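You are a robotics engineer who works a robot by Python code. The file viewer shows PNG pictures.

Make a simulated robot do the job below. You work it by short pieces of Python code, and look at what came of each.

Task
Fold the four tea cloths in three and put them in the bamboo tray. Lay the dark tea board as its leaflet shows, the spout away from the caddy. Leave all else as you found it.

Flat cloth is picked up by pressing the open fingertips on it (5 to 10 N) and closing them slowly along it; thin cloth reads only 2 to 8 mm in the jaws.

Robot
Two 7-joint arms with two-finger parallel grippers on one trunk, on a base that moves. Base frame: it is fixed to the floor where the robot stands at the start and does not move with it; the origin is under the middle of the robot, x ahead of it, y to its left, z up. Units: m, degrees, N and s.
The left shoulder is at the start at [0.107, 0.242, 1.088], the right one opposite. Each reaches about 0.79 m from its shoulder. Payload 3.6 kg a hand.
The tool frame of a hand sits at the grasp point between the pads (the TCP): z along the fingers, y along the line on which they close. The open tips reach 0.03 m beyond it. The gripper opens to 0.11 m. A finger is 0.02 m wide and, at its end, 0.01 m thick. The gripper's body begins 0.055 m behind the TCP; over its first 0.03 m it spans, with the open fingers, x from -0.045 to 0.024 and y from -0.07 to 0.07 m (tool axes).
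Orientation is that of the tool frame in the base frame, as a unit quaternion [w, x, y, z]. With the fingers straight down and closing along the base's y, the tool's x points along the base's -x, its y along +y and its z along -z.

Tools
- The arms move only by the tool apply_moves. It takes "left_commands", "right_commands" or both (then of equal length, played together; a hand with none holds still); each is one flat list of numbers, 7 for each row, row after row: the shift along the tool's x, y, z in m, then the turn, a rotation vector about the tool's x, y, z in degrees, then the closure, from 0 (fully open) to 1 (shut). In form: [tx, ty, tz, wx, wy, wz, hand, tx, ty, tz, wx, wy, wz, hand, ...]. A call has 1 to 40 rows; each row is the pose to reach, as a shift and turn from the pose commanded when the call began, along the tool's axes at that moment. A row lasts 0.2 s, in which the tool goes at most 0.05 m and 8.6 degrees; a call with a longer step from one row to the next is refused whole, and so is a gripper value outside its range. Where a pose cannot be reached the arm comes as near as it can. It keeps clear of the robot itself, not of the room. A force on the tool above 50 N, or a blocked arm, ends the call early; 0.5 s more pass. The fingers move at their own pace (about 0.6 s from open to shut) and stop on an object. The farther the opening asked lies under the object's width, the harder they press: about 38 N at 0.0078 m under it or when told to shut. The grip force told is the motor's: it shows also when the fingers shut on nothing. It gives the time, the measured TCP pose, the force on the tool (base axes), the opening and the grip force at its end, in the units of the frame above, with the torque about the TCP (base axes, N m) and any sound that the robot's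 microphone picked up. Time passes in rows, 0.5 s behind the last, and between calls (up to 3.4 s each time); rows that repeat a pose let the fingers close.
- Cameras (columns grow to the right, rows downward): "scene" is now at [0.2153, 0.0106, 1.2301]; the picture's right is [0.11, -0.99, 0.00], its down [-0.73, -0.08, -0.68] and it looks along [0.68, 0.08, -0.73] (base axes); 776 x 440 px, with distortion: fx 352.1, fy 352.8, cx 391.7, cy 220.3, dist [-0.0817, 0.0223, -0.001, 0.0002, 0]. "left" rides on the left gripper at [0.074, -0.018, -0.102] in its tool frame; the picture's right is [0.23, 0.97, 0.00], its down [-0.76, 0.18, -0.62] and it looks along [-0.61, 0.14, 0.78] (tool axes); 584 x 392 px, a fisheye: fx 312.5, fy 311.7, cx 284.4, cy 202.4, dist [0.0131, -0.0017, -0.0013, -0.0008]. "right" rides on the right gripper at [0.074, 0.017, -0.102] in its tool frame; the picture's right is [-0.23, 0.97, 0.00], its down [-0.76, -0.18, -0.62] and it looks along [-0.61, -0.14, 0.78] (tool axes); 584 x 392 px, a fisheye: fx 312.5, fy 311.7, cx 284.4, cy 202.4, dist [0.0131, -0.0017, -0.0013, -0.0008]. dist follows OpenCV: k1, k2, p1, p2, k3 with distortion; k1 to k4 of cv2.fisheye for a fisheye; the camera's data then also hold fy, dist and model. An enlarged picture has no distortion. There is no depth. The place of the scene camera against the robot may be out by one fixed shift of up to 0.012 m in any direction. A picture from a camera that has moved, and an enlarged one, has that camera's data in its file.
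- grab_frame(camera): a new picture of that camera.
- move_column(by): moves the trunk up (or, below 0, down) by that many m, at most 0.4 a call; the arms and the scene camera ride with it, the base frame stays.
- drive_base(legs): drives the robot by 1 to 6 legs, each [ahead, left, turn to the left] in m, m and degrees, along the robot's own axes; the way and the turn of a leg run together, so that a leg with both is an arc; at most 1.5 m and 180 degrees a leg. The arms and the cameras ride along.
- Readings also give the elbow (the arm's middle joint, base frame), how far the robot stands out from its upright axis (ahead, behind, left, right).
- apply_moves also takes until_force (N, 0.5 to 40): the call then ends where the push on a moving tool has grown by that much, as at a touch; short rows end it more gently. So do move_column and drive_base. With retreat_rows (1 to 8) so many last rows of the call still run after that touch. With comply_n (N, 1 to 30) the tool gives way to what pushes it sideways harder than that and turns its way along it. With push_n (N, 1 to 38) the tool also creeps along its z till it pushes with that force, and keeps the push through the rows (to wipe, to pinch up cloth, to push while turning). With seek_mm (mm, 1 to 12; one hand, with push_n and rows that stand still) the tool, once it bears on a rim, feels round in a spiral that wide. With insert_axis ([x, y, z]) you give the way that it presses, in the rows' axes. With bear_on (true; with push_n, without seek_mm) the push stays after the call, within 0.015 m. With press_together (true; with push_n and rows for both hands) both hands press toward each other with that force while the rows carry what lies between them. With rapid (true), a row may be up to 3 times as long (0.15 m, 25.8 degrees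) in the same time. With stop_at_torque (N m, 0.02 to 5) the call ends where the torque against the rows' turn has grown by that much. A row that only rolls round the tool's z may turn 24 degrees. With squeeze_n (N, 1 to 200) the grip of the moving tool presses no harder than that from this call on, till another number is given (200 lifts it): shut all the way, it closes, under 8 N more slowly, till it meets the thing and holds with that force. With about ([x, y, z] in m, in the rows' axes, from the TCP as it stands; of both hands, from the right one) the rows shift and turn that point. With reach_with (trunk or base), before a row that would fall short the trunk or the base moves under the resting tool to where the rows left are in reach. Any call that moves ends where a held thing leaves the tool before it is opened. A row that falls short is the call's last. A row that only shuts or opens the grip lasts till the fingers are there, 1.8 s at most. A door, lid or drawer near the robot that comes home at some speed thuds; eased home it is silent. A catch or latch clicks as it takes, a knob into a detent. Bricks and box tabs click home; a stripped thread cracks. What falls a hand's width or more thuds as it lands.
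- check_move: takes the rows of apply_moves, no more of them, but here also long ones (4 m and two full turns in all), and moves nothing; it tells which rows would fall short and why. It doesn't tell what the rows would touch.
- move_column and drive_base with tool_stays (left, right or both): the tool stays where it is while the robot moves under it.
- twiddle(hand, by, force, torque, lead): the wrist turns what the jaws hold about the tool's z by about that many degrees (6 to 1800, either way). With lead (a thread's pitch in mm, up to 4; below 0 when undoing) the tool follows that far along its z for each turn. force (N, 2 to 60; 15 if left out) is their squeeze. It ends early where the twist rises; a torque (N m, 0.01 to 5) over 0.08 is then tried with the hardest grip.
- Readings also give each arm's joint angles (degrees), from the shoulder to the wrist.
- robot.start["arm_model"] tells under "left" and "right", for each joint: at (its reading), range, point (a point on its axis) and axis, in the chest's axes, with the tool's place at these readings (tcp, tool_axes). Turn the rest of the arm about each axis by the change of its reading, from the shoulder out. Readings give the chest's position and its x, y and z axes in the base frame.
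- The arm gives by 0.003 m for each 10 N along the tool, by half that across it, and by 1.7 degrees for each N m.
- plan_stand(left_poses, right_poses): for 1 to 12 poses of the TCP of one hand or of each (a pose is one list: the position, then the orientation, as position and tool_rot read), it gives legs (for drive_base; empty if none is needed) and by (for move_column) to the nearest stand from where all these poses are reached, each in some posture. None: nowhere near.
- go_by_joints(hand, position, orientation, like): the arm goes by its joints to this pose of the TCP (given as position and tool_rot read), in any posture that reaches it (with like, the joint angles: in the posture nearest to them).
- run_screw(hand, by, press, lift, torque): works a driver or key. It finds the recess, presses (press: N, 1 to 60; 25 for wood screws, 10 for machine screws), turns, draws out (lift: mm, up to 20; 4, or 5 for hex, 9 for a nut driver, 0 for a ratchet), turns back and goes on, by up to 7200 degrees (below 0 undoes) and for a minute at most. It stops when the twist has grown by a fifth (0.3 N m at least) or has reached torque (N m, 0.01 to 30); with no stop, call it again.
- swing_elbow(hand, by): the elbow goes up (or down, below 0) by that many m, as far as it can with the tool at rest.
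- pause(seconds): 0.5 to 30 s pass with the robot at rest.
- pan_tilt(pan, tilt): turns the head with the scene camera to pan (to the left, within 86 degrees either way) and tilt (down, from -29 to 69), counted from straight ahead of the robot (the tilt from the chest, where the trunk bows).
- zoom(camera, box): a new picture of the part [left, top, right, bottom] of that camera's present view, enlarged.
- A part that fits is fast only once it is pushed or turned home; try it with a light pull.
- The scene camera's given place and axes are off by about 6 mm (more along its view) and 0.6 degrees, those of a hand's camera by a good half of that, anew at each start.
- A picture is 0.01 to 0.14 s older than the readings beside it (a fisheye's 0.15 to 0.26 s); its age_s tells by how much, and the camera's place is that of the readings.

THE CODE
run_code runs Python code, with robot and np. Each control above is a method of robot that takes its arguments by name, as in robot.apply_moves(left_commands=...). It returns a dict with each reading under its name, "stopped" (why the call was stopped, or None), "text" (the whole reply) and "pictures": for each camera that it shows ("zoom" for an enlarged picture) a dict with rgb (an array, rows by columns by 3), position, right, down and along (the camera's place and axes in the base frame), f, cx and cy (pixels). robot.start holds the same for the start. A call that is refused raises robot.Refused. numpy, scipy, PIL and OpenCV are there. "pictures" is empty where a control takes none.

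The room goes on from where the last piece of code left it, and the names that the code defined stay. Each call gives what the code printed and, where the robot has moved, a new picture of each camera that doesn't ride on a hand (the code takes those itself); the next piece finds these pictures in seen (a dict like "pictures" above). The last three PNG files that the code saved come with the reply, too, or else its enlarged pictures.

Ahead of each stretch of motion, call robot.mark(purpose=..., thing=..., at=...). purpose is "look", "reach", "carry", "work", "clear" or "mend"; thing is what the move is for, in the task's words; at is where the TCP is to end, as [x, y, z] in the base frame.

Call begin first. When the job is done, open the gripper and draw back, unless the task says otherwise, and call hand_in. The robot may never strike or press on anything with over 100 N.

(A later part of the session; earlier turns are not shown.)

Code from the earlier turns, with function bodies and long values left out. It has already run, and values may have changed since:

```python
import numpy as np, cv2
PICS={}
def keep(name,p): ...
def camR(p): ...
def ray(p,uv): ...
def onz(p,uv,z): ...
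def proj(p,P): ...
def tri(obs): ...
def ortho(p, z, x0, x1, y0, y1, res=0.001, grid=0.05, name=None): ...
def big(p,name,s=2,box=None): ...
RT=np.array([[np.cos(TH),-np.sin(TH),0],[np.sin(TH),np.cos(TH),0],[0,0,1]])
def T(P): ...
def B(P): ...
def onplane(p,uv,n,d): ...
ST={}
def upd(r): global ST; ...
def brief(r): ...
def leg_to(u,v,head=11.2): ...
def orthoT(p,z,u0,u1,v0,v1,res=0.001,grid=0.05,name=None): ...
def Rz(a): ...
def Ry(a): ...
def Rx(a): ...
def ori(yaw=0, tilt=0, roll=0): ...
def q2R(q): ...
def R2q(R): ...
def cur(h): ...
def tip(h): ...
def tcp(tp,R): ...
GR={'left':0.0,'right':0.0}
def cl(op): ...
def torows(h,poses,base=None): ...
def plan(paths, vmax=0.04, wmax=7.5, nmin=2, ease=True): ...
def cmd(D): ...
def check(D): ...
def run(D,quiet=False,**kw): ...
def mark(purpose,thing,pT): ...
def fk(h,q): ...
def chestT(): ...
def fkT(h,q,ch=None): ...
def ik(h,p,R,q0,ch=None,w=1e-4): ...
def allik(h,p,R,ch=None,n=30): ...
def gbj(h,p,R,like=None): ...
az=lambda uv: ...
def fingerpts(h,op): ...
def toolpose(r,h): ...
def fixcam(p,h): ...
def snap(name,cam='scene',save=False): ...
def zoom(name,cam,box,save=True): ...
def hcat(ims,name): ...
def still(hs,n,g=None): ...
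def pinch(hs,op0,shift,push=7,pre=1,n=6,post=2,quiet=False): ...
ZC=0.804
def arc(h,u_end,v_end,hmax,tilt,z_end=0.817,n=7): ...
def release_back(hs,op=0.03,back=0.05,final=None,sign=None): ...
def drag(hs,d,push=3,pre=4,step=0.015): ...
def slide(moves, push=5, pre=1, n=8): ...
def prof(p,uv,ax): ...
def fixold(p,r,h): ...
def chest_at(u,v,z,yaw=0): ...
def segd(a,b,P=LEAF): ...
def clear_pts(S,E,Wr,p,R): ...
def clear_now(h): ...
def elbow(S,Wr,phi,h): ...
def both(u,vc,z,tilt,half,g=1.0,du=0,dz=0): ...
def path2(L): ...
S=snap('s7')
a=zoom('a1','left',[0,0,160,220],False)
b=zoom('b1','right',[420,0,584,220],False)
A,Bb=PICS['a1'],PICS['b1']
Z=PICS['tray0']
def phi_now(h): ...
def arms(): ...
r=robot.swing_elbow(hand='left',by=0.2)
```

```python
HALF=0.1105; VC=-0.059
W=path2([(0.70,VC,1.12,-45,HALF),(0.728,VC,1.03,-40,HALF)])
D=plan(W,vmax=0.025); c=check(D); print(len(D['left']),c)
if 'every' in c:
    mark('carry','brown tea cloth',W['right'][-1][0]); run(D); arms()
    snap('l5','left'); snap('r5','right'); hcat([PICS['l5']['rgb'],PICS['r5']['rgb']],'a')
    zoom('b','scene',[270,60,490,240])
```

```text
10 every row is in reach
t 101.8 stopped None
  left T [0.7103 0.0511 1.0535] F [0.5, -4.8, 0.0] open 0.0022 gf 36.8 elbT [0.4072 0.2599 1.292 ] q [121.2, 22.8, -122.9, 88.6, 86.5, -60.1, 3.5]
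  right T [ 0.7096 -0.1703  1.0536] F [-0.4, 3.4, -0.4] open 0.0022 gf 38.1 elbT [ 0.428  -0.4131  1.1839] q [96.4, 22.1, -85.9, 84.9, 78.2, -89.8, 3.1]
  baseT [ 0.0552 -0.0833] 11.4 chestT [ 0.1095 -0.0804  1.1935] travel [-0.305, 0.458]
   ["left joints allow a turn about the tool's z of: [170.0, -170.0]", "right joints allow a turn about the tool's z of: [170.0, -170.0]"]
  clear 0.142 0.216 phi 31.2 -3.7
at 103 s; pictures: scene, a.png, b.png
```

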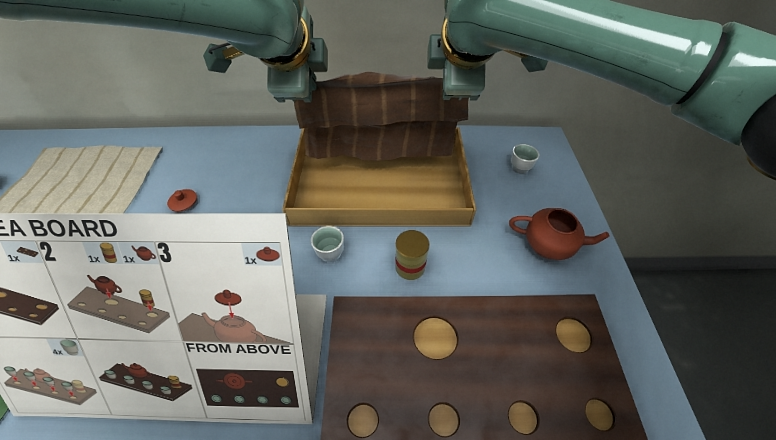

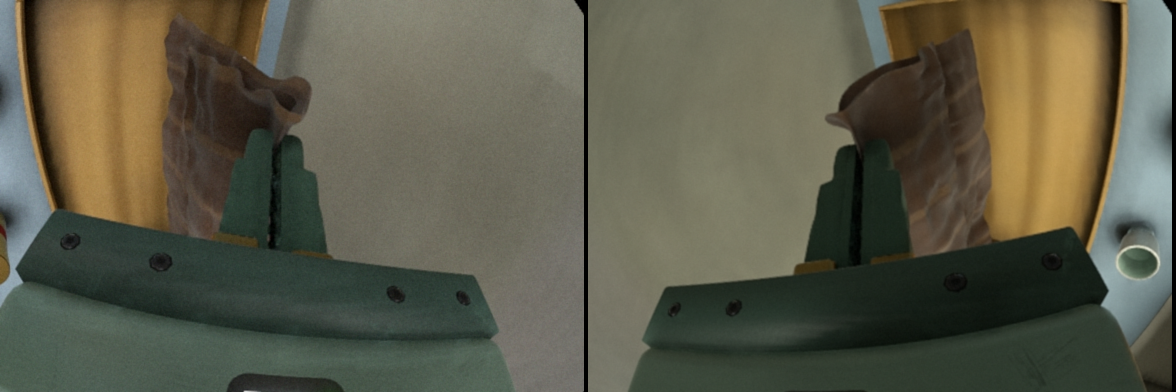

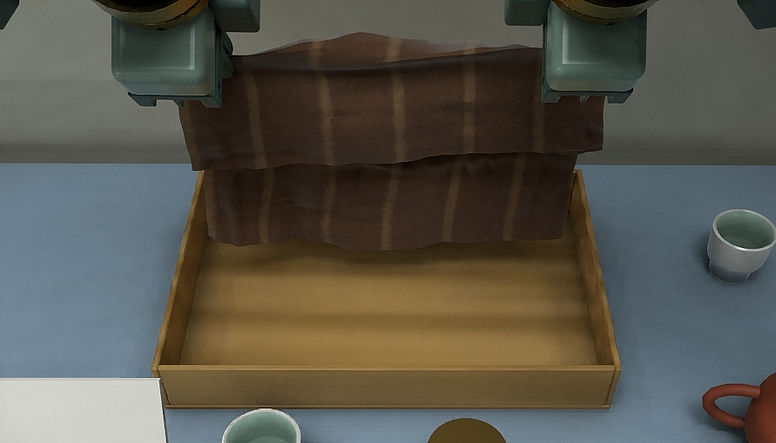

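```python
for nm,obs in [('longL',[(PICS['b'],(208,236)),(PICS['l5'],(176,16))]),('longR',[(PICS['b'],(562,238)),(PICS['r5'],(381,28))]),('flapL',[(PICS['b'],(192,170)),(PICS['l5'],(224,49))]),('flapR',[(PICS['b'],(603,150)),(PICS['r5'],(342,46))])]:
    X,e=tri(obs); print(nm,T(X),np.round(e,4))
print(tip('left'),tip('right'))
print('tray by hands',T(onz(PICS['r5'],[(534,3),(295,9)],0.848)))
def predict(h,rows,phi):
    c,C=chestT(); S_=c+C@np.array([0.0192,0.2416 if h=='left' else -0.2416,0]); out=[]
    for p,R,g in rows:
        Wr=p-R[:,2]*0.19; E=elbow(S_,Wr,phi,h)
        out.append(None if E is None else round(float(clear_pts(S_,E,Wr,p,R)),3))
    return out
Wt=path2([(0.728,VC,0.98,-40,HALF),(0.78,VC,0.93,-42,HALF),(0.825,VC,0.885,-45,HALF),(0.79,VC,0.85,-38,HALF),(0.755,VC,0.824,-30,HALF)])
for ph in(0,15,30,50): print(ph,predict('left',Wt['left'],ph))
print(check(plan(Wt,vmax=0.014)))
```

```text
longL [0.7464 0.0885 0.8619] [0.0011 0.0011]
longR [ 0.7495 -0.1994  0.8565] [0.0005 0.0005]
flapL [0.7466 0.0818 0.9352] [0.0091 0.0091]
flapR [ 0.7236 -0.2099  0.9629] [0.0025 0.0025]
[0.7297 0.0511 1.0307] [ 0.729  -0.1702  1.0307]
tray by hands [[ 0.6205 -0.2265  0.848 ]
 [ 0.8472 -0.2239  0.848 ]]
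0 [0.065, 0.035, 0.008, 0.0, -0.006]
15 [0.101, 0.069, 0.03, 0.024, 0.019]
30 [0.118, 0.091, 0.051, 0.043, 0.039]
50 [0.119, 0.109, 0.068, 0.062, 0.058]
every row is in reach
at 103 s; pictures: scene
```

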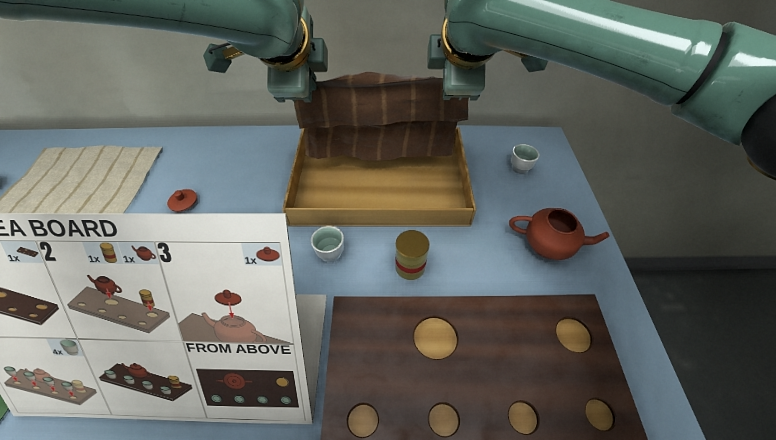

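```python
HALF=0.1088; VC=-0.060
mark('work','brown tea cloth',[0.78,-0.169,0.91])
r=robot.swing_elbow(hand='left',by=0.1); brief(r); arms()
W=path2([(0.719,VC,0.99,-40,HALF),(0.728,VC,0.972,-40,HALF),(0.768,VC,0.932,-41,HALF)])
D=plan(W,vmax=0.014); run(D); arms()
snap('l5','left'); snap('r5','right'); hcat([PICS['l5']['rgb'],PICS['r5']['rgb']],'a')
zoom('b','scene',[270,80,490,240]);
```

```text
t 103.8 stopped None
  left T [0.7101 0.0514 1.0535] F [0.2, -5.1, -0.2] open 0.0022 gf 37.0 elbT [0.3932 0.2045 1.351 ] q [134.2, 11.0, -145.6, 88.6, 94.3, -38.9, 2.9]
  right T [ 0.7093 -0.1698  1.0536] F [-1.0, 3.6, -0.6] open 0.0022 gf 37.5 elbT [ 0.4289 -0.4132  1.183 ] q [96.6, 22.2, -85.8, 85.1, 78.4, -90.0, 3.3]
  baseT [ 0.0552 -0.0833] 11.4 chestT [ 0.1096 -0.0805  1.1915] travel [-0.305, 0.458]
   ['left hand out of reach, approached as far as the arm can: row 1']
  clear 0.142 0.216 phi 56.6 -3.7
t 106.4 stopped None
  left T [0.7478 0.0499 0.9551] F [0.1, -3.0, -0.1] open 0.0022 gf 36.7 elbT [0.4325 0.2325 1.217 ] q [106.5, 17.7, -122.4, 73.8, 76.3, -52.4, 0.8]
  right T [ 0.7482 -0.1704  0.955 ] F [-0.3, 1.8, -0.5] open 0.0022 gf 38.7 elbT [ 0.4306 -0.3841  1.131 ] q [87.3, 16.7, -88.9, 70.1, 64.9, -73.9, -4.7]
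  baseT [ 0.0552 -0.0833] 11.4 chestT [ 0.1096 -0.0808  1.1917] travel [-0.305, 0.458]
   ["left joints allow a turn about the tool's z of: [170.0, -180.0]", "right joints allow a turn about the tool's z of: [230.0, -170.0]"]
  clear 0.094 0.216 phi 29.3 -4.1
at 107 s; pictures: scene, a.png, b.png
```

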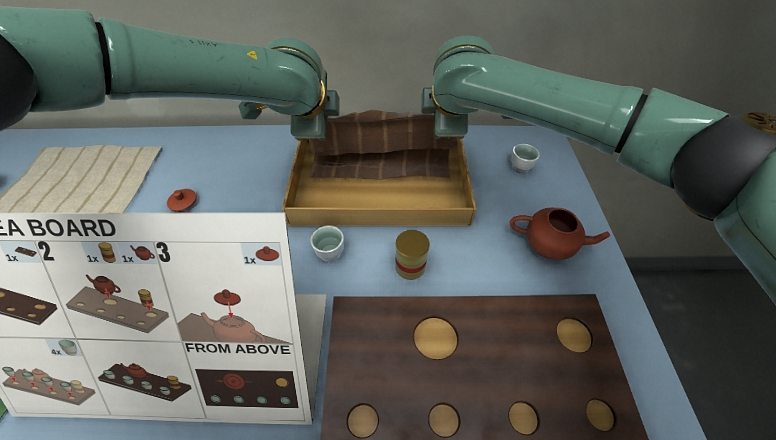

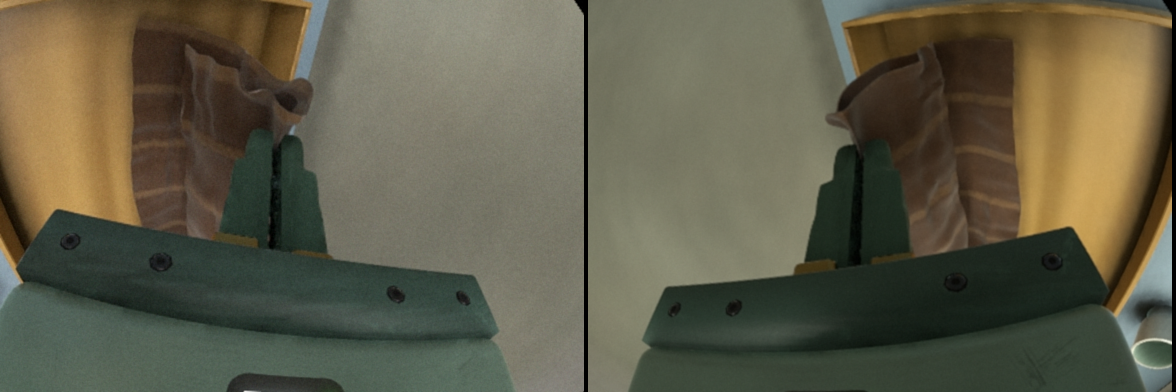

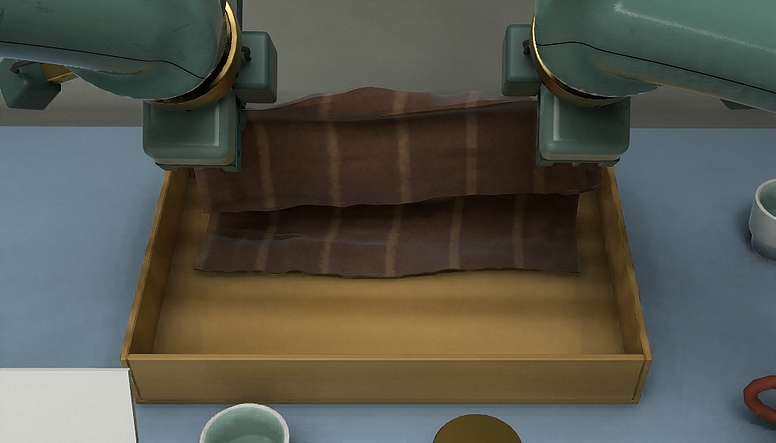

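```python
print(T(onz(PICS['b'],[(194,269),(388,277),(580,272)],0.811)),T(onz(PICS['l5'],[(134,28),(133,150)],0.811)),T(onz(PICS['r5'],[(425,39),(430,150)],0.811)))
W=path2([(0.812,VC,0.889,-43,HALF)])
D=plan(W,vmax=0.014); run(D); arms()
snap('l5','left'); snap('r5','right'); hcat([PICS['l5']['rgb'],PICS['r5']['rgb']],'a')
zoom('b','scene',[270,80,490,240]);
print(T(onz(PICS['l5'],[(134,28),(133,150)],0.811)))
```

```text
[[ 0.7352  0.0902  0.811 ]
 [ 0.7268 -0.0563  0.811 ]
 [ 0.732  -0.2005  0.811 ]] [[ 0.7349  0.0851  0.811 ]
 [ 0.7355 -0.0111  0.811 ]] [[ 0.7348 -0.2021  0.811 ]
 [ 0.7328 -0.1159  0.811 ]]
t 109.3 stopped None
  left T [0.791  0.0502 0.911 ] F [-0.3, -1.9, 0.0] open 0.0022 gf 36.8 elbT [0.4395 0.1956 1.167 ] q [96.9, 10.9, -121.1, 54.3, 74.1, -43.8, -8.6]
  right T [ 0.7919 -0.1685  0.9113] F [-0.2, 0.4, -0.5] open 0.0022 gf 38.2 elbT [ 0.4315 -0.3342  1.109 ] q [83.4, 7.5, -89.4, 48.3, 59.3, -59.1, -16.2]
  baseT [ 0.0552 -0.0833] 11.4 chestT [ 0.1097 -0.0806  1.1916] travel [-0.305, 0.458]
   ["left joints allow a turn about the tool's z of: [160.0, -190.0]", "right joints allow a turn about the tool's z of: [240.0, -160.0]"]
  clear 0.058 0.239 phi 28.2 -4.7
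[[0.7698 0.093  0.811 ]
 [0.7704 0.017  0.811 ]]
at 110 s; pictures: scene, a.png, b.png
```

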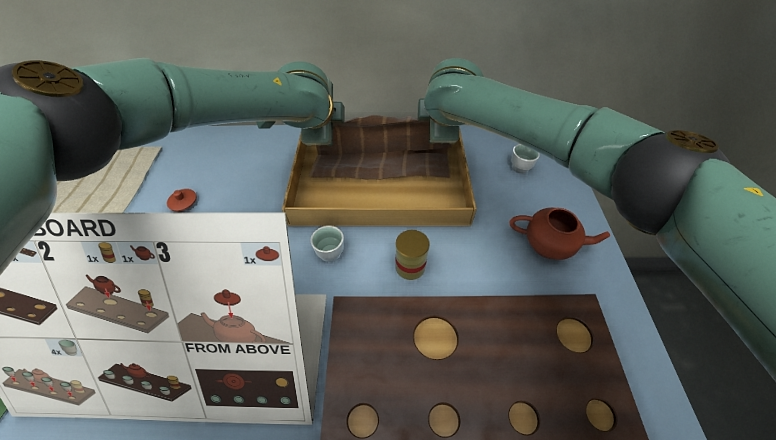

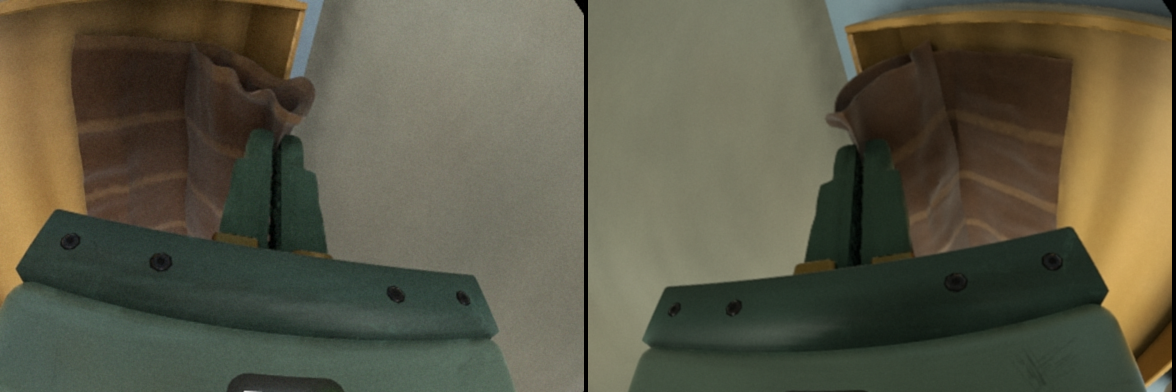

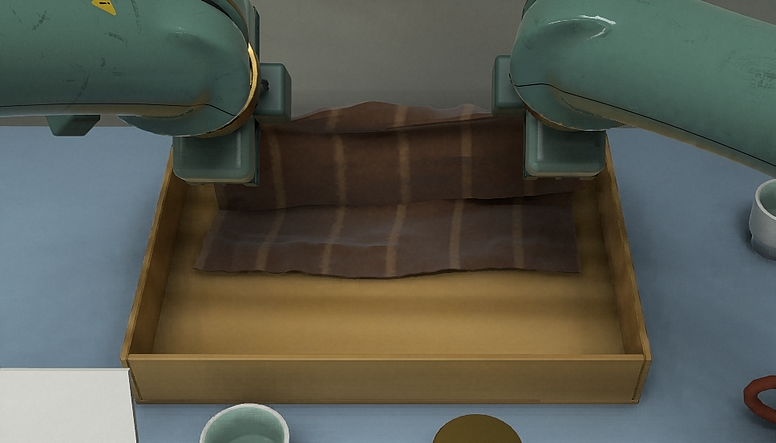

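```python
W=path2([(0.787,VC,0.861,-38,HALF),(0.754,VC,0.826,-30,HALF)])
D=plan(W,vmax=0.012); mark('work','brown tea cloth',W['right'][-1][0]); run(D); arms()
snap('l5','left'); snap('r5','right'); hcat([PICS['l5']['rgb'],PICS['r5']['rgb']],'a')
zoom('b','scene',[270,80,490,240]);
```

```text
t 111.9 stopped None
  left T [0.7391 0.0488 0.8523] F [-0.2, -1.1, -0.4] open 0.0022 gf 37.3 elbT [0.4364 0.2012 1.1512] q [93.9, 11.9, -121.1, 57.3, 87.5, -49.0, -15.3]
  right T [ 0.7387 -0.1693  0.8525] F [-0.1, -0.1, -0.2] open 0.0022 gf 37.9 elbT [ 0.4239 -0.3469  1.0859] q [78.8, 9.8, -87.9, 53.2, 69.3, -67.5, -17.4]
  baseT [ 0.0552 -0.0833] 11.4 chestT [ 0.1096 -0.0808  1.1917] travel [-0.305, 0.458]
   ["left joints allow a turn about the tool's z of: [150.0, -190.0]", "right joints allow a turn about the tool's z of: [200.0, -150.0]"]
  clear 0.038 0.229 phi 27.2 -7.3
at 112 s; pictures: scene, a.png, b.png
```

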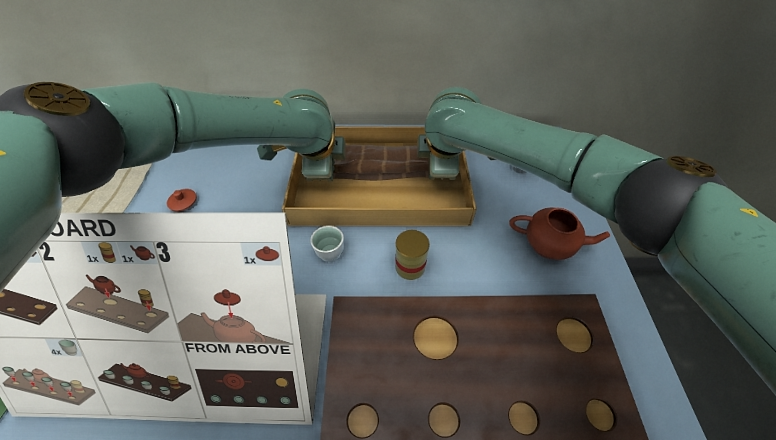

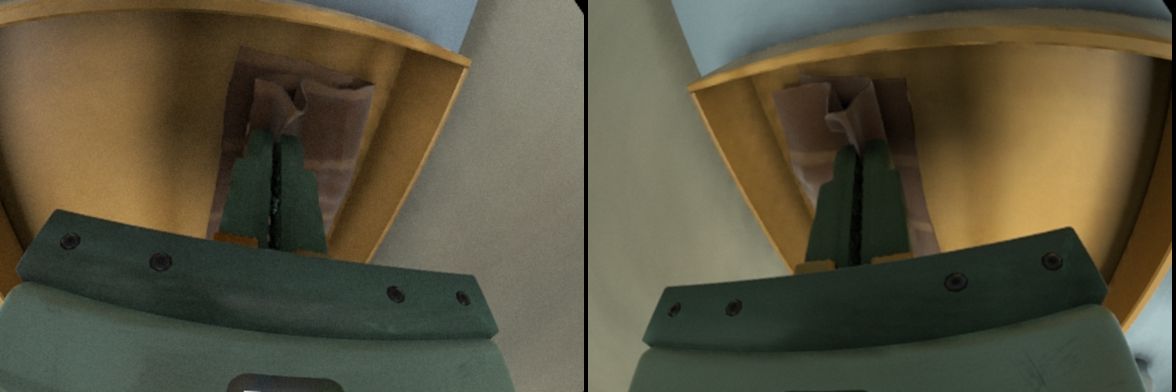

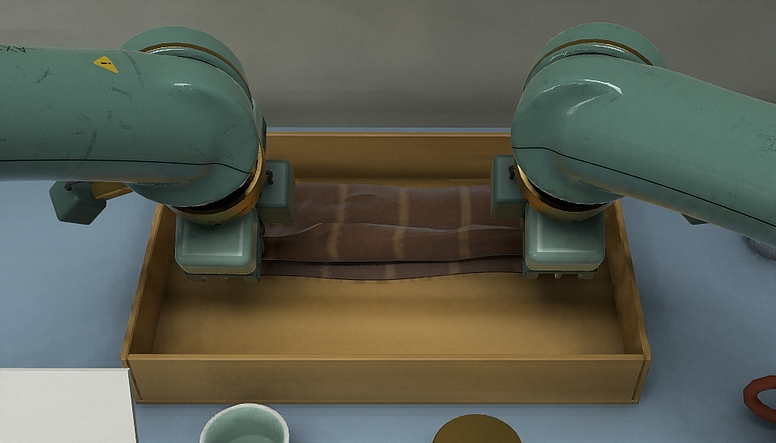

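```python
g=cl(0.02)
W=path2([(0.762,VC,0.830,-30,HALF,g),(0.742,VC,0.828,-24,HALF,g),(0.715,VC,0.829,-18,HALF,g),(0.70,VC,0.86,-16,HALF,g),(0.69,VC,0.96,-18,HALF+0.03,g),(0.66,VC,1.08,-25,HALF+0.06,g)])
D1=plan({h:w[:1] for h,w in W.items()},vmax=0.004,nmin=3)
print(predict('left',W['left'],25))
mark('clear','brown tea cloth',W['right'][-1][0])
def chain(segs):
    # segs: list of (paths,kwargs); planned one after the other from predicted end poses
    global ST
    keepST=dict(ST); keepG=dict(GR); out={}
    for W_,kw in segs:
        D=plan(W_,**kw)
        for h,w in D.items():
            out.setdefault(h,[]).extend(w); ST=dict(ST); ST[h+'_position']=B(w[-1][0]); ST[h+'_tool_rot']=R2q(RT@w[-1][1]); GR[h]=w[-1][2]
    ST=keepST; GR.update(keepG); return out
sub=lambda W,a,b:{h:w[a:b] for h,w in W.items()}
D=chain([(sub(W,0,1),dict(vmax=0.01,nmin=3,ease=False)),(sub(W,1,4),dict(vmax=0.013,ease=False)),(sub(W,4,6),dict(vmax=0.035))])
c=check(D); print(len(D['left']),c)
if 'every' in c:
    run(D); arms()
    Z=zoom('b','scene',[270,100,490,240]); orthoT(Z,0.814,0.6,0.88,-0.26,0.14,res=0.0005,grid=0.02,name='c')
    snap('l5','left'); snap('r5','right'); hcat([PICS['l5']['rgb'],PICS['r5']['rgb']],'a')
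```

```text
[0.036, 0.041, 0.048, 0.07, 0.128, 0.116]
18 every row is in reach
t 116.0 stopped None
  left T [0.6465 0.1087 1.1075] F [-0.3, -0.1, -0.3] open 0.0202 gf 0.1 elbT [0.3692 0.3194 1.312 ] q [128.2, 35.1, -115.6, 95.1, 114.3, -79.1, -8.5]
  right T [ 0.6478 -0.2279  1.1076] F [0.1, -0.6, -0.4] open 0.0202 gf 0.1 elbT [ 0.407  -0.4621  1.223 ] q [104.6, 31.8, -82.2, 92.4, 108.5, -107.7, 4.3]
  baseT [ 0.0552 -0.0833] 11.4 chestT [ 0.1099 -0.0805  1.191 ] travel [-0.305, 0.458]
   ["left joints allow a turn about the tool's z of: [170.0, -190.0]", "right joints allow a turn about the tool's z of: [190.0, -180.0]"]
  clear 0.115 0.245 phi 22.3 -4.3
at 116 s; pictures: scene, b.png, c.png, a.png
```

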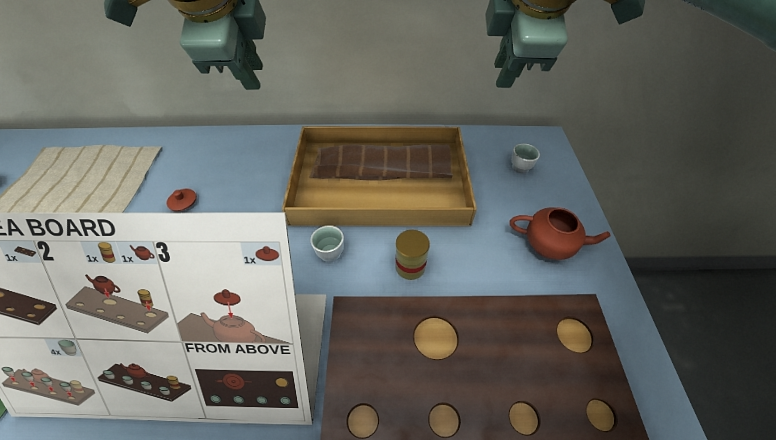

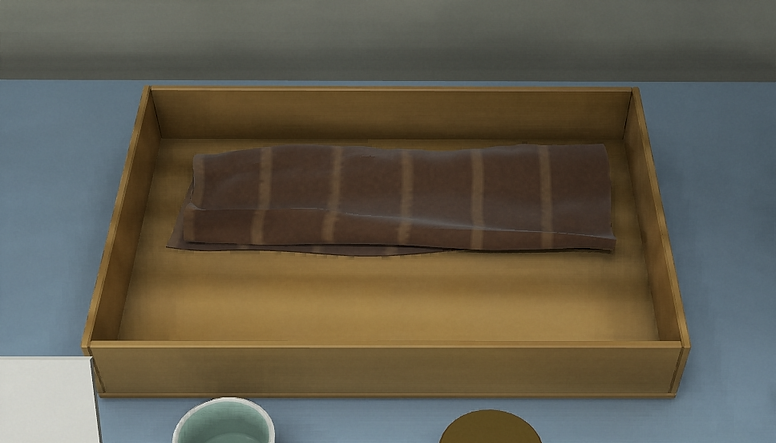

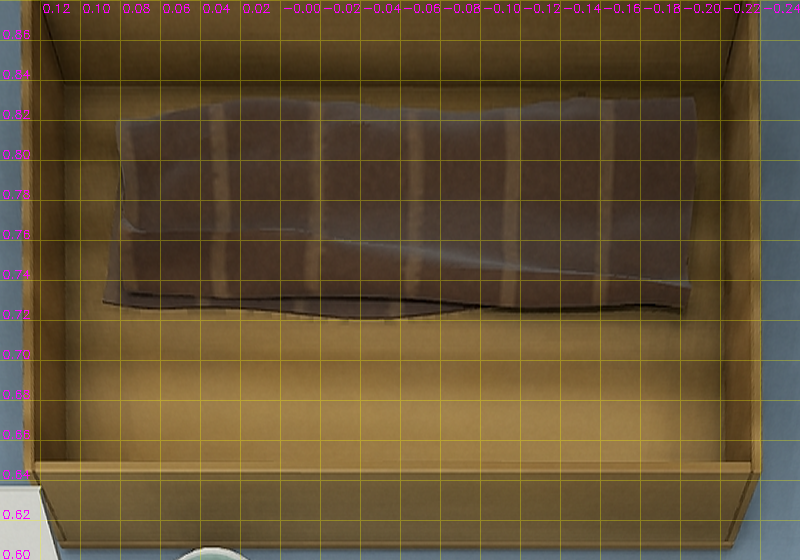

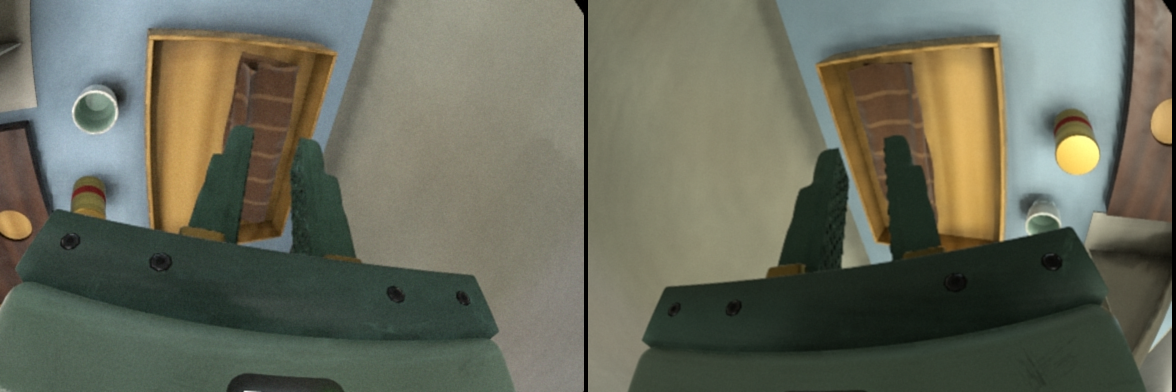

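```python
mark('reach','green tea cloth',[0.52,0.50,1.2])
r=robot.move_column(by=0.10); brief(r); arms()
r=robot.drive_base(legs=[leg_to(-0.08,0.66)]); brief(r); arms()
Z=zoom('b','scene',[270,200,580,420]); orthoT(Z,ZC,0.16,0.56,0.40,0.82,res=0.0005,grid=0.02,name='c');
```

```text
t 117.8 stopped None
  left T [0.647  0.1081 1.2059] F [-0.8, -0.6, -0.2] open 0.0202 gf 0.1 elbT [0.3675 0.3177 1.3469] q [106.7, 35.3, -92.4, 87.6, 109.0, -95.9, -7.7]
  right T [ 0.6489 -0.2277  1.2064] F [0.3, -0.4, -0.4] open 0.0202 gf 0.1 elbT [ 0.3887 -0.4459  1.3201] q [99.3, 28.6, -81.2, 84.7, 106.6, -106.4, -1.1]
  baseT [ 0.0552 -0.0833] 11.4 chestT [ 0.0843 -0.0806  1.2901] travel [-0.405, 0.358]
  clear 0.187 0.29 phi 3.2 -5.7
t 123.0 stopped None
  left T [0.5155 0.8505 1.2073] F [0.0, -0.1, 0.3] open 0.0202 gf 0.0 elbT [0.238  1.063  1.3469] q [106.7, 35.3, -92.4, 87.5, 109.0, -95.8, -7.8]
  right T [0.5143 0.5147 1.2077] F [0.1, -0.7, -0.4] open 0.0202 gf 0.0 elbT [0.2538 0.2986 1.3201] q [99.4, 28.7, -81.2, 84.7, 106.7, -106.5, -1.1]
  baseT [-0.0766  0.6646] 10.8 chestT [-0.0493  0.6659  1.2905] travel [-0.404, 0.359]
  clear 0.393 0.139 phi 3.3 -5.7
at 123 s; pictures: scene, b.png, c.png
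```

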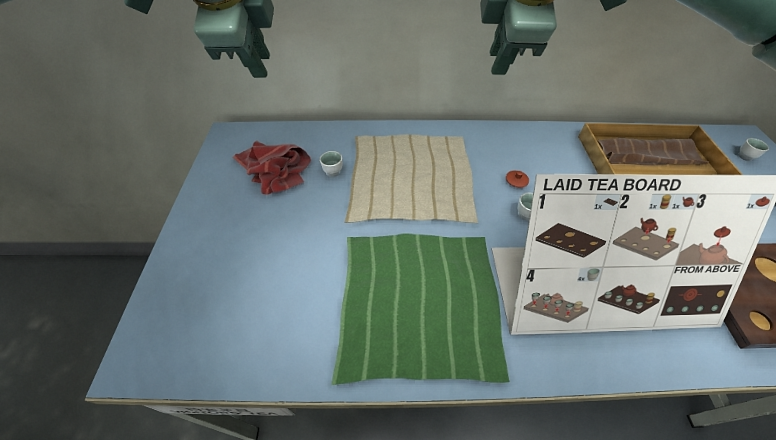

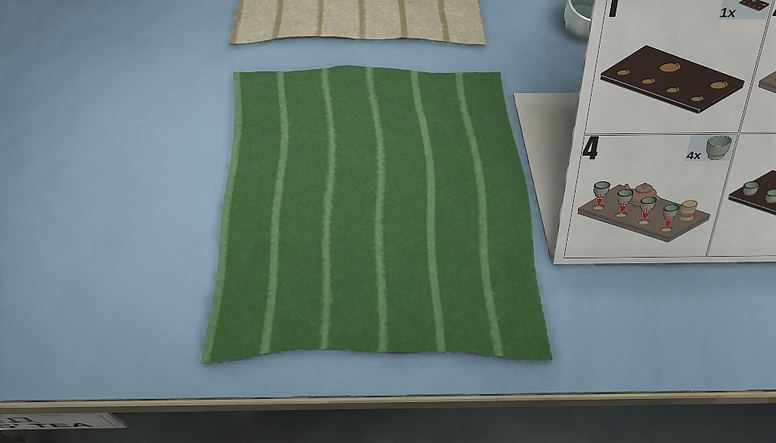

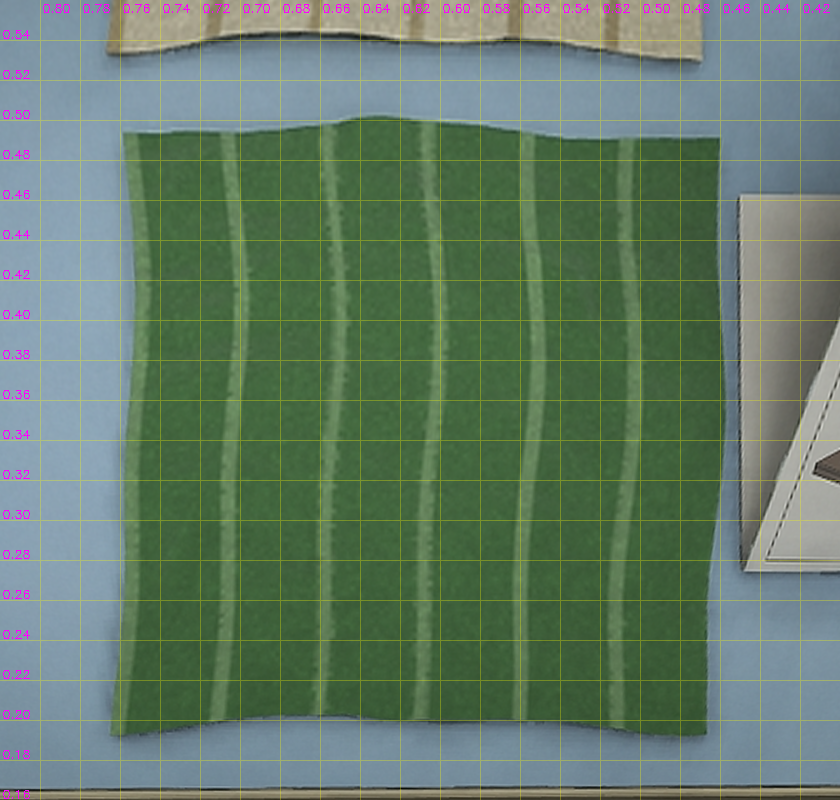

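```python
LEAF=np.array([[0.275+(0.437-0.275)*a,v,0.803+(1.06-0.803)*a] for a in np.linspace(0,1,27) for v in np.linspace(0.02,0.451,44)])
g=cl(.06); RL=ori(-90); RR=ori(90)
W={'left':[(tcp([0.36,0.78,1.10],ori(-90,-20)),ori(-90,-20),g),(tcp([0.29,0.735,0.92],RL),RL,g),(tcp([0.289,0.722,0.835],RL),RL,g)],
   'right':[(tcp([0.35,0.545,1.11],ori(90,-20)),ori(90,-20),g),(tcp([0.282,0.515,0.92],RR),RR,g),(tcp([0.284,0.502,0.835],RR),RR,g)]}
D=plan(W,vmax=0.035); c=check(D); print(c)
for ph in(-30,0): print(predict('right',D['right']+[(tcp([0.284,0.502,0.80],RR),RR,g)],ph))
if 'every' in c:
    mark('reach','green tea cloth',W['right'][-1][0]); run(D); arms()
    snap('l5','left'); snap('r5','right'); hcat([PICS['l5']['rgb'],PICS['r5']['rgb']],'a')
    hcat([orthoT(PICS['l5'],ZC,0.16,0.52,0.60,0.80,res=0.0005,grid=0.02),orthoT(PICS['r5'],ZC,0.16,0.52,0.42,0.62,res=0.0005,grid=0.02)],'c')
```

```text
every row is in reach
[0.133, 0.12, 0.113, 0.111, 0.114, 0.119, 0.123, 0.121, 0.115, 0.106, 0.093, 0.077, 0.059, 0.044, 0.03, 0.026, 0.021]
[0.133, 0.12, 0.113, 0.111, 0.114, 0.119, 0.123, 0.121, 0.115, 0.106, 0.093, 0.077, 0.059, 0.044, 0.03, 0.026, 0.021]
t 126.7 stopped None
  left T [0.2885 0.7221 0.8644] F [-0.1, -0.5, 0.4] open 0.0602 gf 0.1 elbT [0.2539 0.9835 1.1749] q [73.9, 19.2, -110.2, 98.6, 88.4, -80.3, 21.2]
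  right T [0.2837 0.5033 0.8648] F [0.1, 0.1, 0.1] open 0.0602 gf 0.1 elbT [0.1909 0.2486 1.156 ] q [64.4, 39.2, -98.7, 108.2, 83.2, -86.3, 10.7]
  baseT [-0.0765  0.6647] 10.8 chestT [-0.0493  0.6669  1.2898] travel [-0.404, 0.359]
   ["left joints allow a turn about the tool's z of: [190.0, -150.0]", "right joints allow a turn about the tool's z of: [160.0, -180.0]"]
  clear 0.221 0.027 phi 3.9 -1.7
at 127 s; pictures: scene, a.png, c.png
```

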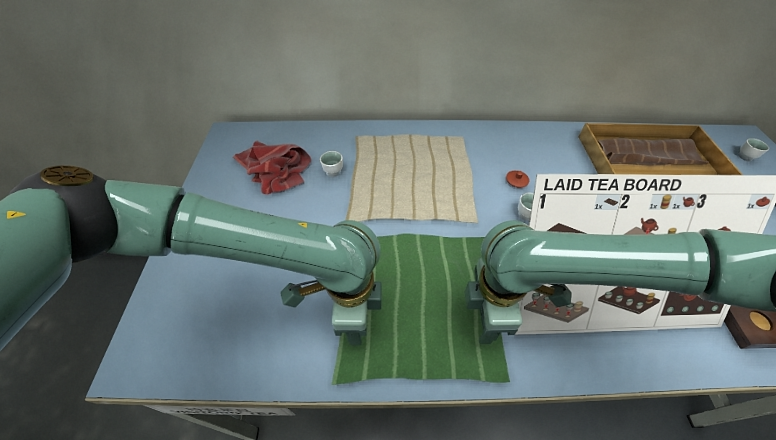

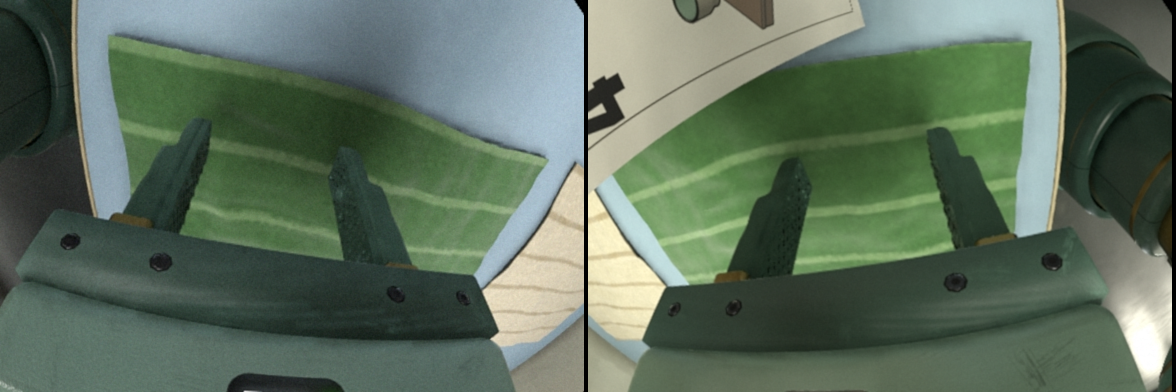

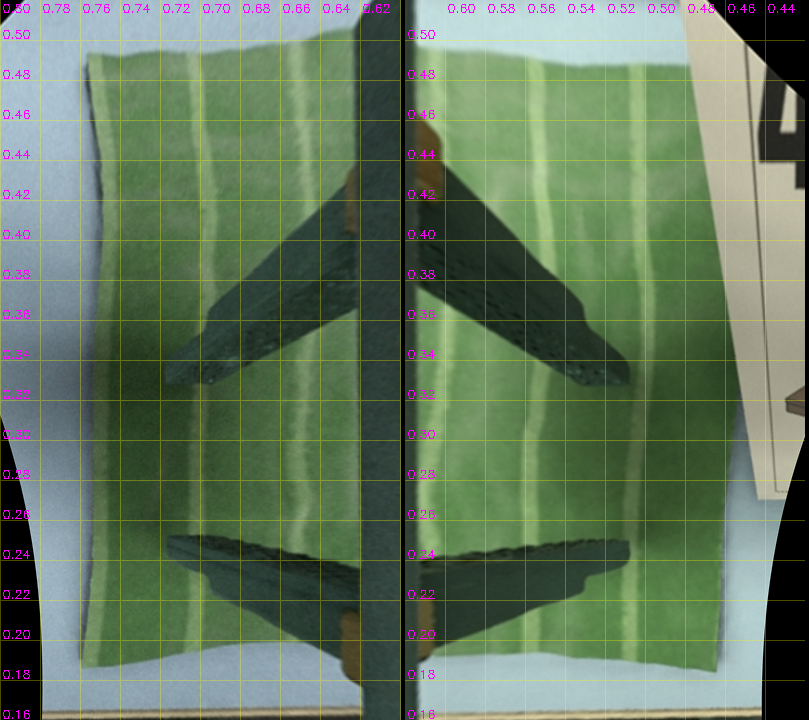

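```python
D=plan({'left':[(tcp([0.287,0.719,0.809],RL),RL,g)],'right':[(tcp([0.284,0.501,0.807],RR),RR,g)]},vmax=0.015)
run(D,quiet=True); mark('work','green tea cloth',[0.284,0.501,0.83])
r=pinch(['left','right'],0.06,[0,0,0],pre=5,n=10); arms()
snap('l5','left'); snap('r5','right'); hcat([PICS['l5']['rgb'],PICS['r5']['rgb']],'a')
hcat([orthoT(PICS['l5'],ZC,0.16,0.52,0.60,0.80,res=0.0005,grid=0.02),orthoT(PICS['r5'],ZC,0.16,0.52,0.42,0.62,res=0.0005,grid=0.02)],'c')
```

```text
t 133.9 stopped None
  left T [0.2874 0.7177 0.8326] F [0.4, -2.1, 6.0] open 0.0025 gf 37.9 elbT [0.2471 0.9745 1.1539] q [69.8, 17.6, -110.6, 93.6, 84.2, -77.1, 18.3]
  right T [0.2833 0.502  0.8298] F [-0.7, 1.1, 6.7] open 0.0087 gf 32.2 elbT [0.1853 0.2568 1.138 ] q [60.4, 37.4, -98.9, 102.4, 79.1, -81.8, 6.4]
  baseT [-0.0766  0.6646] 10.8 chestT [-0.0498  0.6668  1.2898] travel [-0.404, 0.359]
   ["left joints allow a turn about the tool's z of: [190.0, -150.0]", "right joints allow a turn about the tool's z of: [170.0, -180.0]"]
  clear 0.216 0.021 phi 2.6 -1.9
at 134 s; pictures: scene, a.png, c.png
```

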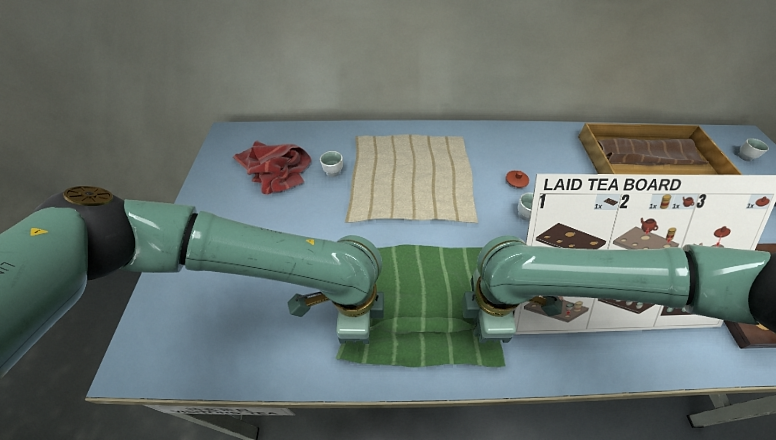

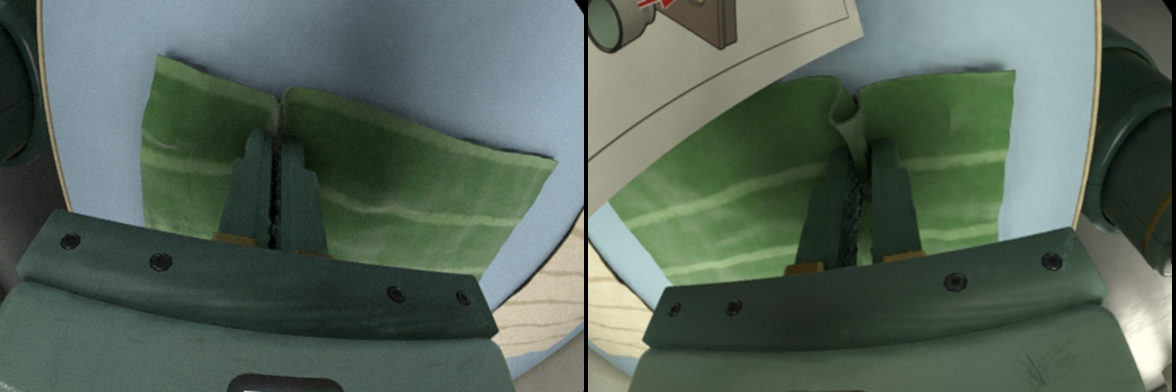

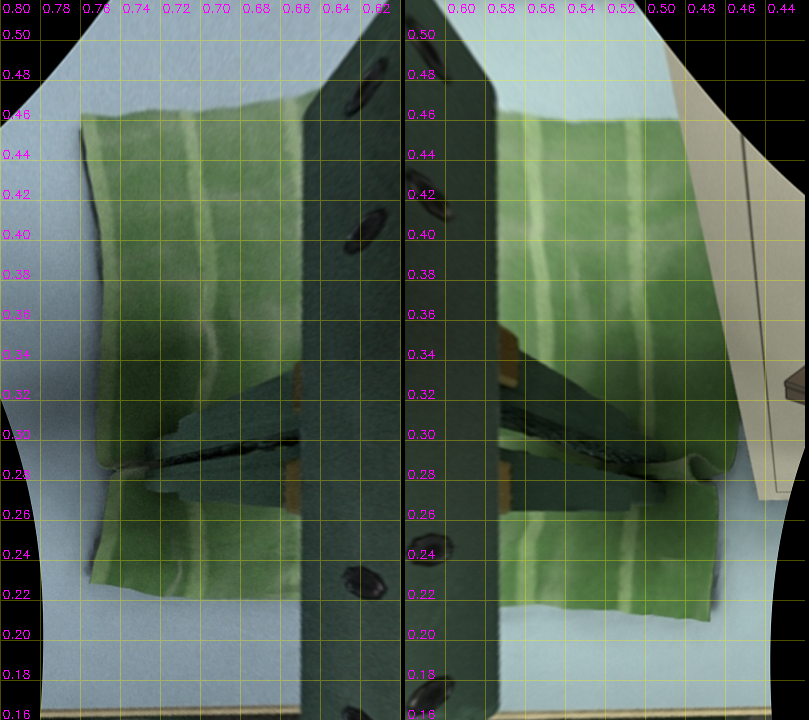

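```python
HALF=0.1073
W=path2([(0.292,0.622,0.88,0,HALF),(0.315,0.665,1.02,-12,HALF),(0.39,0.687,1.18,-34,HALF),(0.47,0.688,1.29,-48,HALF)])
D=plan(W,vmax=0.033); c=check(D); print(len(D['left']),c,predict('right',D['right'],-10))
if 'every' in c:
    mark('carry','green tea cloth',W['right'][-1][0]); r=run(D); arms()
    S=snap('s6'); snap('l5','left'); snap('r5','right'); hcat([PICS['l5']['rgb'],PICS['r5']['rgb']],'a')
```

```text
18 every row is in reach [0.023, 0.031, 0.042, 0.056, 0.075, 0.091, 0.107, 0.119, 0.129, 0.136, 0.142, 0.149, 0.161, 0.176, 0.194, 0.215, 0.237, 0.245]
t 138.2 stopped None
  left T [0.4485 0.794  1.3085] F [-0.7, -1.2, -0.3] open 0.0025 gf 38.2 elbT [0.2161 1.0661 1.4051] q [120.1, 35.9, -92.6, 112.3, 98.1, -100.2, 19.4]
  right T [0.4469 0.5792 1.3075] F [0.3, -0.5, -0.8] open 0.0031 gf 10.9 elbT [0.2435 0.3032 1.3751] q [110.7, 27.7, -81.7, 108.5, 98.2, -112.2, 25.0]
  baseT [-0.0765  0.6647] 10.8 chestT [-0.0492  0.6667  1.2891] travel [-0.404, 0.359]
   ["left joints allow a turn about the tool's z of: [190.0, -150.0]", "right joints allow a turn about the tool's z of: [150.0, -200.0]"]
  clear 0.388 0.242 phi 9.7 1.8
at 139 s; pictures: scene, a.png
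```

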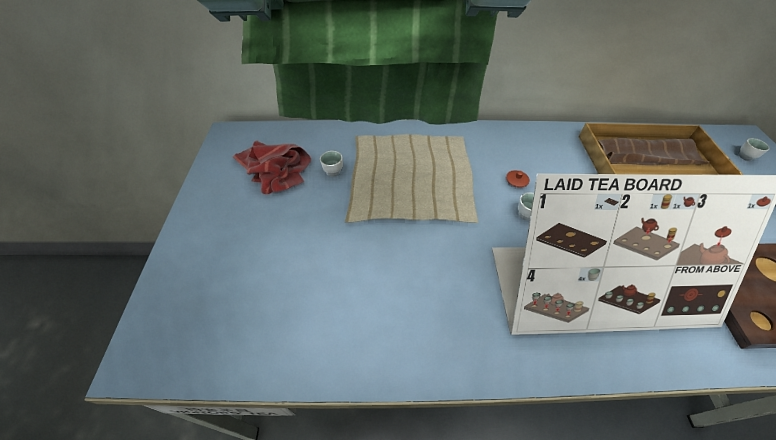

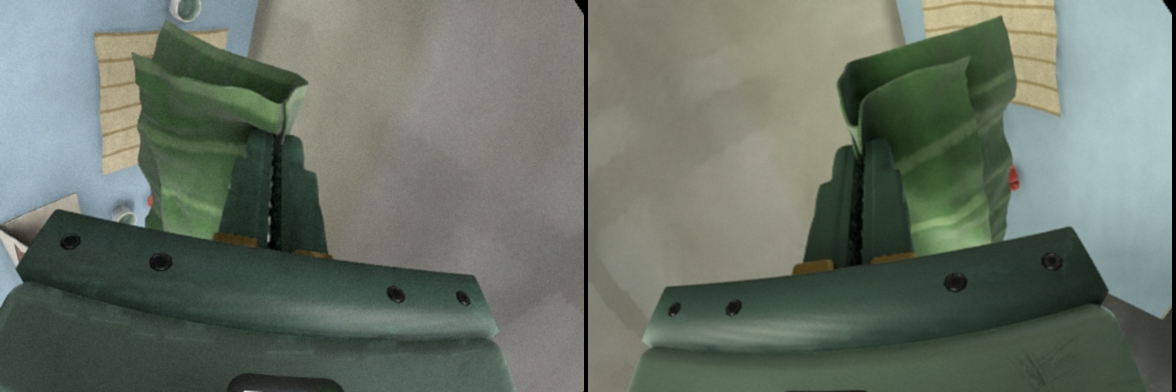

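```python
mark('carry','green tea cloth',[0.62,-0.167,1.05])
r=robot.drive_base(legs=[leg_to(0.058,-0.088)]); brief(r)
r=robot.move_column(by=-0.10); brief(r); arms()
r=robot.swing_elbow(hand='left',by=0.08); brief(r); arms()
VC=-0.059
Wt=path2([(0.635,VC,1.03,-30,HALF),(0.625,VC,0.98,-28,HALF),(0.725,VC,0.888,-32,HALF),(0.665,VC,0.826,-30,HALF),(0.64,VC,0.87,-30,HALF)])
for ph in(20,28): print(ph,predict('left',Wt['left'],ph))
W=path2([(0.635,VC,1.11,-36,HALF),(0.64,VC,1.035,-28,HALF)])
D=plan(W,vmax=0.025); c=check(D); print(len(D['left']),c)
if 'every' in c:
    run(D); arms()
    snap('l5','left'); snap('r5','right'); hcat([PICS['l5']['rgb'],PICS['r5']['rgb']],'a')
    zoom('b','scene',[260,60,500,260])
```

```text
t 143.7 stopped None
  left T [0.5826 0.0486 1.3083] F [-0.3, -0.9, -0.7] open 0.0025 gf 37.8 elbT [0.3474 0.3175 1.406 ] q [120.2, 35.8, -92.7, 112.2, 98.4, -100.4, 19.3]
  right T [ 0.5851 -0.1666  1.3074] F [-0.1, -0.6, -0.5] open 0.0031 gf 10.7 elbT [ 0.3848 -0.4451  1.375 ] q [110.7, 27.8, -81.7, 108.5, 98.1, -112.1, 24.8]
  baseT [ 0.0602 -0.0828] 11.6 chestT [ 0.0871 -0.0854  1.2893] travel [-0.403, 0.36]
t 145.6 stopped None
  left T [0.5807 0.0482 1.2099] F [-0.7, -1.0, -0.3] open 0.0025 gf 37.5 elbT [0.369  0.3236 1.3049] q [124.6, 37.1, -90.3, 117.6, 101.6, -105.2, 24.5]
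  right T [ 0.5839 -0.1665  1.209 ] F [-0.2, -0.6, -0.4] open 0.0031 gf 10.7 elbT [ 0.3947 -0.4512  1.3083] q [123.1, 29.2, -88.9, 113.7, 101.5, -107.5, 29.0]
  baseT [ 0.0602 -0.0828] 11.6 chestT [ 0.1128 -0.0849  1.1896] travel [-0.303, 0.46]
  clear 0.127 0.204 phi 9.1 10.3
t 147.0 stopped None
  left T [0.582  0.0487 1.2081] F [-0.4, -0.9, -0.3] open 0.0025 gf 37.8 elbT [0.3259 0.3075 1.381 ] q [145.7, 33.3, -115.0, 117.6, 100.6, -81.2, 20.0]
  right T [ 0.5851 -0.166   1.208 ] F [0.0, -0.2, -0.9] open 0.0031 gf 11.4 elbT [ 0.3949 -0.4513  1.3071] q [123.0, 29.2, -88.9, 113.7, 101.5, -107.5, 29.0]
  baseT [ 0.0602 -0.0828] 11.6 chestT [ 0.1137 -0.0848  1.1894] travel [-0.303, 0.46]
  clear 0.126 0.203 phi 30.5 10.2
20 [0.062, 0.05, 0.064, 0.016, 0.03]
28 [0.062, 0.05, 0.075, 0.026, 0.036]
8 every row is in reach
t 149.3 stopped None
  left T [0.6272 0.048  1.0622] F [-0.8, -1.3, 0.2] open 0.0022 gf 38.2 elbT [0.3908 0.2855 1.308 ] q [125.9, 28.6, -118.2, 102.4, 103.0, -73.4, 6.2]
  right T [ 0.6262 -0.1671  1.0611] F [0.0, -0.3, -0.5] open 0.0031 gf 11.3 elbT [ 0.4255 -0.4351  1.226 ] q [106.0, 25.9, -92.3, 99.1, 100.0, -98.8, 15.8]
  baseT [ 0.0602 -0.0828] 11.6 chestT [ 0.1133 -0.085   1.19  ] travel [-0.303, 0.46]
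   ["left joints allow a turn about the tool's z of: [180.0, -170.0]", "right joints allow a turn about the tool's z of: [160.0, -190.0]"]
  clear 0.072 0.169 phi 27.1 4.3
at 150 s; pictures: scene, a.png, b.png
```

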